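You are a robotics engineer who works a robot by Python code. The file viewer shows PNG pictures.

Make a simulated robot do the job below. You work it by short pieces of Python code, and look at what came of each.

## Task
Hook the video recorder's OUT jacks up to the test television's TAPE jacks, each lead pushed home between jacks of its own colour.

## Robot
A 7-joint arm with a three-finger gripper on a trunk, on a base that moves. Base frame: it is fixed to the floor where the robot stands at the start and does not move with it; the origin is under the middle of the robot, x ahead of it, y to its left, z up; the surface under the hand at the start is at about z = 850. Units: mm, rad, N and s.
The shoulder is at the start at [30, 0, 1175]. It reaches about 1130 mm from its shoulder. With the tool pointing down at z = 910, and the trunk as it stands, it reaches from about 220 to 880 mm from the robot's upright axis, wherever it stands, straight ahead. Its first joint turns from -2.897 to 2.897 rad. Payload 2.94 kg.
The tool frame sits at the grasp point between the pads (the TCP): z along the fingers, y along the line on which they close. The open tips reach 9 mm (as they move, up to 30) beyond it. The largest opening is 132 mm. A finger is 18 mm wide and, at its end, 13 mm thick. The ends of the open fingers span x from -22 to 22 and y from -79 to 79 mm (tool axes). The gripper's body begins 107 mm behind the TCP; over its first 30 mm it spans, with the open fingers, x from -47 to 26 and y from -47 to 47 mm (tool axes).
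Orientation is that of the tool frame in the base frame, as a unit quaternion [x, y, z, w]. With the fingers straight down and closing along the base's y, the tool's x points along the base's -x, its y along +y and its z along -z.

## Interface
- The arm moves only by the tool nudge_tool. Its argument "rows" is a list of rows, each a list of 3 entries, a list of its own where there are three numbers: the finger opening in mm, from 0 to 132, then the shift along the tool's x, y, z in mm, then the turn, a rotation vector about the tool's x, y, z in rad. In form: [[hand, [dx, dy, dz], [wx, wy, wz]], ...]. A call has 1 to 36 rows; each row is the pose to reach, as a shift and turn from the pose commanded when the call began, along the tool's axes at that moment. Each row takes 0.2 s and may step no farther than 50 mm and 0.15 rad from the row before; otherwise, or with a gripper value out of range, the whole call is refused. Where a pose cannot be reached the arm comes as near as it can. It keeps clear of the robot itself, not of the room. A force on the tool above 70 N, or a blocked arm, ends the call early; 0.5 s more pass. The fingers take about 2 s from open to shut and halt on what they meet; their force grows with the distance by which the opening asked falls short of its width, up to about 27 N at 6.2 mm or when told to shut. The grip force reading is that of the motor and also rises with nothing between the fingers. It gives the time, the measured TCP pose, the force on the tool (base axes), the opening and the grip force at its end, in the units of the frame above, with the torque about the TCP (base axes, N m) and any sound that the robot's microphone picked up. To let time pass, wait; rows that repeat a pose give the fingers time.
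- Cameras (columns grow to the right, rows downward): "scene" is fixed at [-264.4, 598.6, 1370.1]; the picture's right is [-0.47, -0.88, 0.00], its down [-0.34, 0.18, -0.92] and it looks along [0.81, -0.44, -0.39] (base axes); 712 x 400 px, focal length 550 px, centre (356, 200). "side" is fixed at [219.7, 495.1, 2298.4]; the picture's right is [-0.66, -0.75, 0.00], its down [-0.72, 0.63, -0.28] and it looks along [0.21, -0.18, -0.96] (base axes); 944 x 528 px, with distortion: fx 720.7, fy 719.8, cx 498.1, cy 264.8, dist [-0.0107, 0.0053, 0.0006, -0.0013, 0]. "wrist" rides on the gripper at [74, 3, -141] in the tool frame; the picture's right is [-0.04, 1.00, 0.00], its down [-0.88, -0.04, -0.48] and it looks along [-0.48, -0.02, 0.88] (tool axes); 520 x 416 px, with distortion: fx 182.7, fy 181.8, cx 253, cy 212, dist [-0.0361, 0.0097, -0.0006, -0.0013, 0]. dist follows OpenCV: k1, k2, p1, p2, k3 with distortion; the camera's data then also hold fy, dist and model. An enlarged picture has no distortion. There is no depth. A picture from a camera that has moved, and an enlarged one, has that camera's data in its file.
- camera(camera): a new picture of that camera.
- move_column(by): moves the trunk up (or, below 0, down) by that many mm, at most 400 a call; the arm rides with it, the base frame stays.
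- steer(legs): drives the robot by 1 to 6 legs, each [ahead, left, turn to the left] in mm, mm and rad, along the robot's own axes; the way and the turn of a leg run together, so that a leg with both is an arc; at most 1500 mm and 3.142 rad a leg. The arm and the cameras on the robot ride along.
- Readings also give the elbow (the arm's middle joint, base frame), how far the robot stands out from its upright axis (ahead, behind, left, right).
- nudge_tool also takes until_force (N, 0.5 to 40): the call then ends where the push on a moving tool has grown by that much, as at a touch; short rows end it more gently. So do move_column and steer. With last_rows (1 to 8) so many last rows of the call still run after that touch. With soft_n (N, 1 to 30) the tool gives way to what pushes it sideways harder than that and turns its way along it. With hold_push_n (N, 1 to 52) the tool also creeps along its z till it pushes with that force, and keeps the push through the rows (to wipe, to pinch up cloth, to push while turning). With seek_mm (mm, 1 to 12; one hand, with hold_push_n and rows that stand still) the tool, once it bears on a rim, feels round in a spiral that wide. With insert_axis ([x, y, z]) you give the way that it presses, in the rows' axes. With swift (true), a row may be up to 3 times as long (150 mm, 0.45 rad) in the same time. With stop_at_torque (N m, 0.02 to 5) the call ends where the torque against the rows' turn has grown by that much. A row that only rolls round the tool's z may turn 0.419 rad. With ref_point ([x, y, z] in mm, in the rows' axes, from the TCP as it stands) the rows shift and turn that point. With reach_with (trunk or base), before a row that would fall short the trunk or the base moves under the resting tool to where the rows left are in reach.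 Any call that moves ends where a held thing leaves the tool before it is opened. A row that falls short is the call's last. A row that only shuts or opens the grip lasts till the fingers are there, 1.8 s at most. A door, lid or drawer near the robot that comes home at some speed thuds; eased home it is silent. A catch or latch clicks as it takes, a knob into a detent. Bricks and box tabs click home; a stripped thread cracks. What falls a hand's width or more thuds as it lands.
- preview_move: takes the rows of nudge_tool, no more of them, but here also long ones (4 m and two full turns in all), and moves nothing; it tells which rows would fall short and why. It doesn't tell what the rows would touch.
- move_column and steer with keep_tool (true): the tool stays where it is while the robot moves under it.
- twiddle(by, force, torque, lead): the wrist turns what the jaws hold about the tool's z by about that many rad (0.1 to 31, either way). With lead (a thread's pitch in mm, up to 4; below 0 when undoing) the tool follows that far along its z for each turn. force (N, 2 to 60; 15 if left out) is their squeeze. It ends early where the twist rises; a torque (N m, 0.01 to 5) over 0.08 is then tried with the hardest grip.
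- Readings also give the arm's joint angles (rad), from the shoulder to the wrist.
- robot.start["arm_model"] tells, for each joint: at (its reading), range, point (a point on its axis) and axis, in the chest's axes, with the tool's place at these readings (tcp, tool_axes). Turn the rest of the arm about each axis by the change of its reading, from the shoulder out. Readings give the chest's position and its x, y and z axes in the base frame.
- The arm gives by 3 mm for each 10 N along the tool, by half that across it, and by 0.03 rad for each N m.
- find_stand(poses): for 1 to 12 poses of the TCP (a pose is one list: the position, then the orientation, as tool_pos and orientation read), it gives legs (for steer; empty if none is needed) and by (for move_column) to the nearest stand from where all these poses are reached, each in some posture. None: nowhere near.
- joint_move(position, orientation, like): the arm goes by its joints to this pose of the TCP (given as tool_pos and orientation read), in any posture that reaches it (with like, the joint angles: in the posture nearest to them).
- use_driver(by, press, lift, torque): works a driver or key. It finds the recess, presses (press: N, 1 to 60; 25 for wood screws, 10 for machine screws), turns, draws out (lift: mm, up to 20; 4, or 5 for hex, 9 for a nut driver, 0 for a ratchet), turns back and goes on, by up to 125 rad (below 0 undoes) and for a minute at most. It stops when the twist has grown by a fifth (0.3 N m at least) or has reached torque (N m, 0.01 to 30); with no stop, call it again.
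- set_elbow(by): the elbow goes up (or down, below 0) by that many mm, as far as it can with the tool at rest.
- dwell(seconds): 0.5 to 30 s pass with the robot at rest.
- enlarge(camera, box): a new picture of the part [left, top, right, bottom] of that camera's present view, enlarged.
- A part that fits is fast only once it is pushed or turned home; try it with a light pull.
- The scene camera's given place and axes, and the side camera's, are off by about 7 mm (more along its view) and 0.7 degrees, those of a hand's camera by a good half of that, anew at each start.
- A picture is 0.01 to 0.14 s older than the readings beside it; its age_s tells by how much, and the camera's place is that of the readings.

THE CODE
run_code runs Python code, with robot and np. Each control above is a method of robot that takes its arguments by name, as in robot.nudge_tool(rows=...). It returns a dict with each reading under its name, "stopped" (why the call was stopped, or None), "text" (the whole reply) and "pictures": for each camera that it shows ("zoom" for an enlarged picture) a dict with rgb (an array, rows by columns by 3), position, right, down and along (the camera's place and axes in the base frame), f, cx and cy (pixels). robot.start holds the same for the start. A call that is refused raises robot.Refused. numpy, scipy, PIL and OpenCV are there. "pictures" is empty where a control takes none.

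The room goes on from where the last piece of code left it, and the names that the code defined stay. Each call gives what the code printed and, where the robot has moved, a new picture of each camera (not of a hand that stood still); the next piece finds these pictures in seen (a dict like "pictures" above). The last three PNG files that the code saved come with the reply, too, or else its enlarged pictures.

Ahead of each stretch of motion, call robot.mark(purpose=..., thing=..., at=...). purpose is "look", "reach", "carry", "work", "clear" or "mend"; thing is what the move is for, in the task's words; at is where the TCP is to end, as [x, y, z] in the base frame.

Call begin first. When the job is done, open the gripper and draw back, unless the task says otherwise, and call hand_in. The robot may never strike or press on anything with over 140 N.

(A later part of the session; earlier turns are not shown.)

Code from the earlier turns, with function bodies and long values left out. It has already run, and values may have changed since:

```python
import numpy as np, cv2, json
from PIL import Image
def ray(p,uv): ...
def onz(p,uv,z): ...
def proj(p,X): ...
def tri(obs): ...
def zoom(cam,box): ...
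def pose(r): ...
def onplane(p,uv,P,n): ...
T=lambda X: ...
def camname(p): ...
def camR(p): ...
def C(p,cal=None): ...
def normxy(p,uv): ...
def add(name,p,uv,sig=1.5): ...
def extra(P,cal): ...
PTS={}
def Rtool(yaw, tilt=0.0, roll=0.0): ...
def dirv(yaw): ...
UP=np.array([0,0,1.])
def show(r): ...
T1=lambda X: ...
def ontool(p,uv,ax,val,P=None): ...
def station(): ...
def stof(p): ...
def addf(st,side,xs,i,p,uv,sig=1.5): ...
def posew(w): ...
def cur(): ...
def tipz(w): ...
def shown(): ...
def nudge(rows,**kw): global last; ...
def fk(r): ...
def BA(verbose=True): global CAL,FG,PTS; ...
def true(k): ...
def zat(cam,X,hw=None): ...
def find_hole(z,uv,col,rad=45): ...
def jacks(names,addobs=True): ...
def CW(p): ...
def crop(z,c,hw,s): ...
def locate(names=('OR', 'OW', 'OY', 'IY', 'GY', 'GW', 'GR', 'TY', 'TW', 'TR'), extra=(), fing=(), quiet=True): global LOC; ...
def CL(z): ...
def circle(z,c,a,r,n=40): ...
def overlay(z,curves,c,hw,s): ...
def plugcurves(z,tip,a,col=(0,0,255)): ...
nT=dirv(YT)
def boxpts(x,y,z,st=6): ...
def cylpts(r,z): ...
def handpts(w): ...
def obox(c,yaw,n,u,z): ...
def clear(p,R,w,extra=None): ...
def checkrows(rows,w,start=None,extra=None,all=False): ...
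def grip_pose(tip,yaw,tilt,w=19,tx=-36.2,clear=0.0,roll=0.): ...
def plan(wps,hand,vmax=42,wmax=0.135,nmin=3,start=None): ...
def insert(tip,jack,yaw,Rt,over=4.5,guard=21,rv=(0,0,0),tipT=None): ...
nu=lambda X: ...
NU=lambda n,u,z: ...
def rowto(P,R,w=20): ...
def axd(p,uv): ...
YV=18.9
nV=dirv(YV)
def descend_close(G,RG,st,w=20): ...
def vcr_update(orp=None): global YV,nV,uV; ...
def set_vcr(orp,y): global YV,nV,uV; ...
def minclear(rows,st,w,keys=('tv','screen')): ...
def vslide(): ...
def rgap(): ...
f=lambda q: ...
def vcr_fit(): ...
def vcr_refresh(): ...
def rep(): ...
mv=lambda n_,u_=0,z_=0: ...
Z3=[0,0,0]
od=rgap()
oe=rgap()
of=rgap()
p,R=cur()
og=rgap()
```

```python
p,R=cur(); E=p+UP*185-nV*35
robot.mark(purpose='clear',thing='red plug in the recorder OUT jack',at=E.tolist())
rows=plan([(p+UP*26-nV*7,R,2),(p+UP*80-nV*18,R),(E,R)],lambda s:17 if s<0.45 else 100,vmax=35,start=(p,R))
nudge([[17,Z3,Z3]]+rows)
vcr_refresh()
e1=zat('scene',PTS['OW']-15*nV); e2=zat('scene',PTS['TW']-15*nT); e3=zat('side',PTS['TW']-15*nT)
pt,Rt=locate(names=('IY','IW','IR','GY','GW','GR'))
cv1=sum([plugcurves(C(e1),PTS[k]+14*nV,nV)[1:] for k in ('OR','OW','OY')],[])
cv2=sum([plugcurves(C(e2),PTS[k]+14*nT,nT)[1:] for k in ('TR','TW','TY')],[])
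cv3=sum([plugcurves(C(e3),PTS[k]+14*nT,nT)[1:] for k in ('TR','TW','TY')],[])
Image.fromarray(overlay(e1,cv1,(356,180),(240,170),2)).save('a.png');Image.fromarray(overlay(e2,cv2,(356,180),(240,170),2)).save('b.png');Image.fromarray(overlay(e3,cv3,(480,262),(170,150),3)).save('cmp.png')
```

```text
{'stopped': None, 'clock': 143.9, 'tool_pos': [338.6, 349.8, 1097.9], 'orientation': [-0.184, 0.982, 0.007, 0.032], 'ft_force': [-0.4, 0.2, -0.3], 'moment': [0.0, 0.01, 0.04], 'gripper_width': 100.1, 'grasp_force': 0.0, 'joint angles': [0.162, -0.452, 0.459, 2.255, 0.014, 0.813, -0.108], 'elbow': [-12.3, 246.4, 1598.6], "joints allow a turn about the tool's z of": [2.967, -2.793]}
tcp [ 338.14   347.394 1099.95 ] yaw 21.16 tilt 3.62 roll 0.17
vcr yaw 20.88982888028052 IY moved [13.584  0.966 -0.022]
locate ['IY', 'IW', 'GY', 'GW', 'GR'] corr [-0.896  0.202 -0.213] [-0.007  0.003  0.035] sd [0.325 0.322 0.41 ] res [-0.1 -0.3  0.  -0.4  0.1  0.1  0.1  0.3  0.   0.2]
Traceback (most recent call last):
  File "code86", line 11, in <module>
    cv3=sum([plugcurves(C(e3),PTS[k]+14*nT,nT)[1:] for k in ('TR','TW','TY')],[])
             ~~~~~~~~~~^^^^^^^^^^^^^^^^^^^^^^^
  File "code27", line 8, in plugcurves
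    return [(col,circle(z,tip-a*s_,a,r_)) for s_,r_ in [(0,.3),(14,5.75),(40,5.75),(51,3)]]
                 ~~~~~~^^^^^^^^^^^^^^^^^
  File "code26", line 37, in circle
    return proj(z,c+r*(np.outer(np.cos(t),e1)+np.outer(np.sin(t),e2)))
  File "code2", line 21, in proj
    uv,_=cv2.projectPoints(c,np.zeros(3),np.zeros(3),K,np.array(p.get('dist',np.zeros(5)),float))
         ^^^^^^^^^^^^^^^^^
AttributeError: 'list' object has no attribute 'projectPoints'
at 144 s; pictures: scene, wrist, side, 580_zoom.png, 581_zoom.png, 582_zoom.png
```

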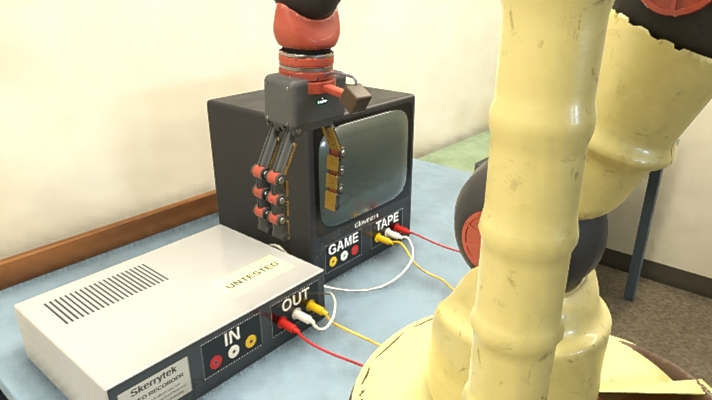

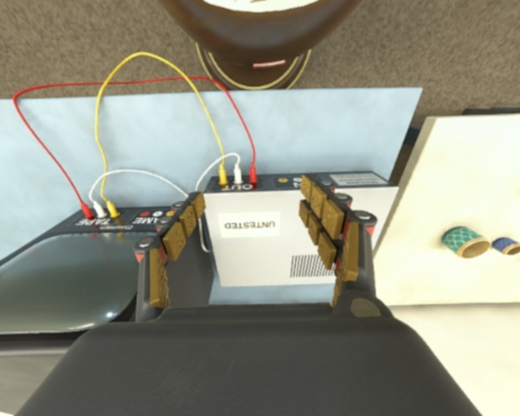

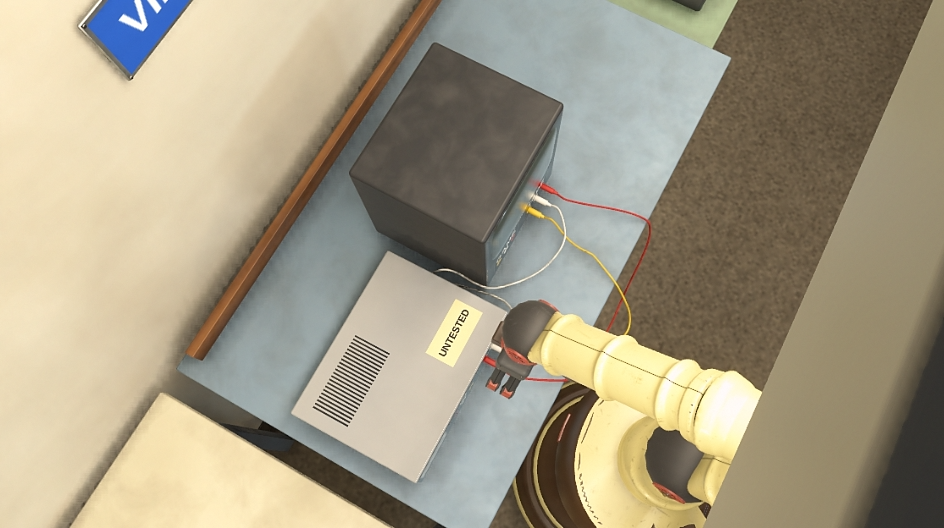

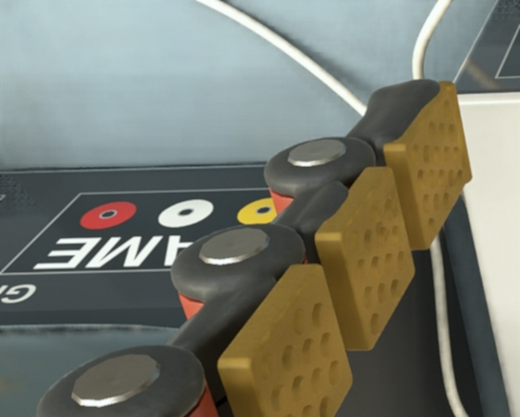

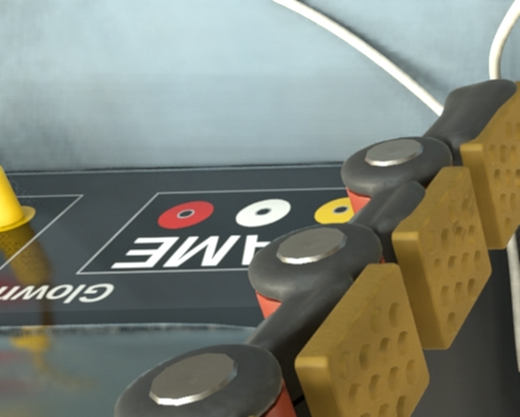

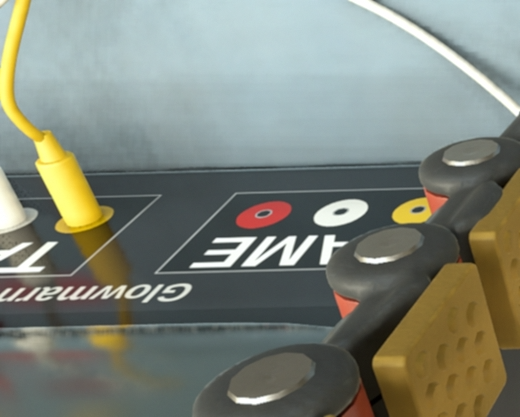

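```python
import cv2
e4=zat('wrist',PTS['OW']-15*nV)
ca=sum([plugcurves(C(e1),PTS[k]+14*nV,nV)[1:] for k in ('OR','OW','OY')],[])
cb=sum([plugcurves(C(e2),PTS[k]+14*nT,nT)[1:] for k in ('TR','TW','TY')],[])
cc=sum([plugcurves(C(e3),PTS[k]+14*nT,nT)[1:] for k in ('TR','TW','TY')],[])
cd=sum([plugcurves(CL(e4),PTS[k]+14*nV,nV)[1:] for k in ('OR','OW','OY')],[])
Image.fromarray(np.hstack([overlay(e1,ca,(356,180),(200,150),2),overlay(e4,cd,(260,200),(200,150),2)])).save('a.png')
Image.fromarray(np.hstack([overlay(e2,cb,(356,180),(200,150),2),overlay(e3,cc,(480,262),(200,150),2)])).save('b.png')
print('recorder yellow jack moved',np.linalg.norm(PTS['OY']-np.array([395.49,309.33,888.88])),'turned',YV-18.3)
```

```text
recorder yellow jack moved 18.890086710925704 turned 2.5898288802805176
at 144 s; pictures: a.png, b.png
```

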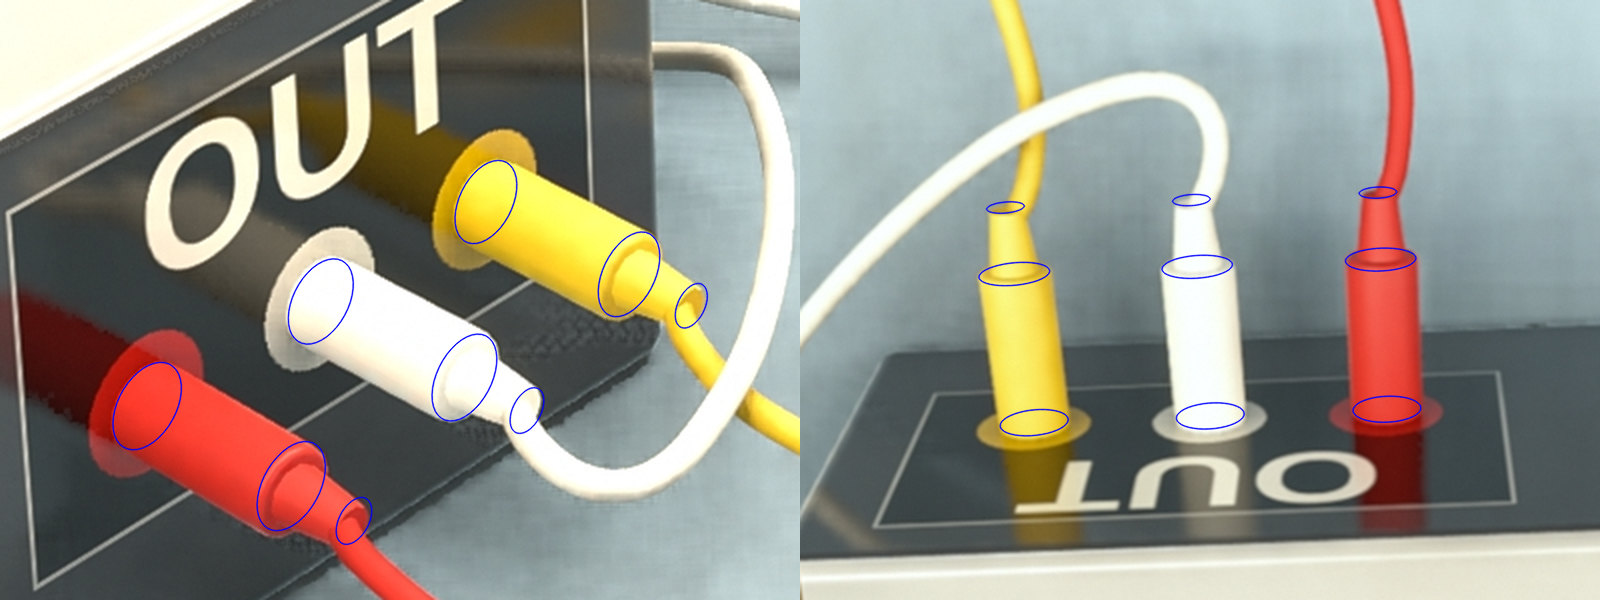

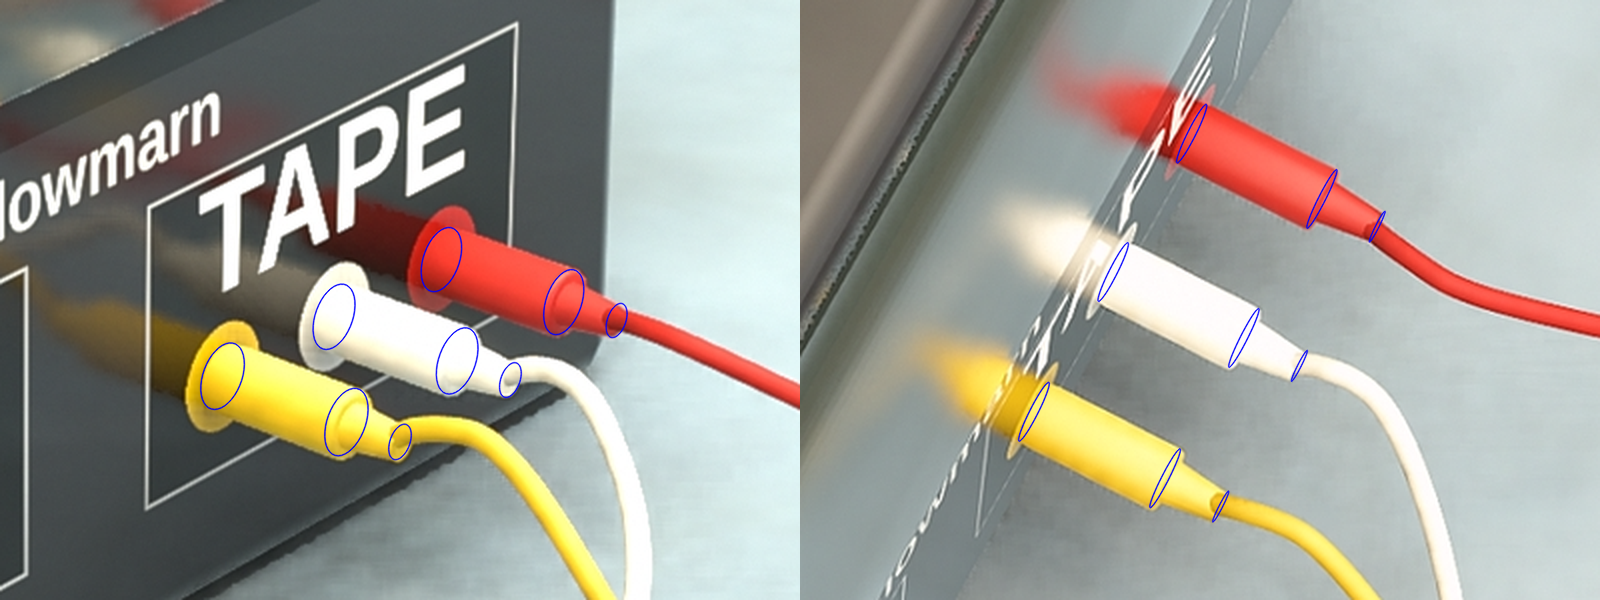

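Request:
hand_in()

```text
Handed in.
```

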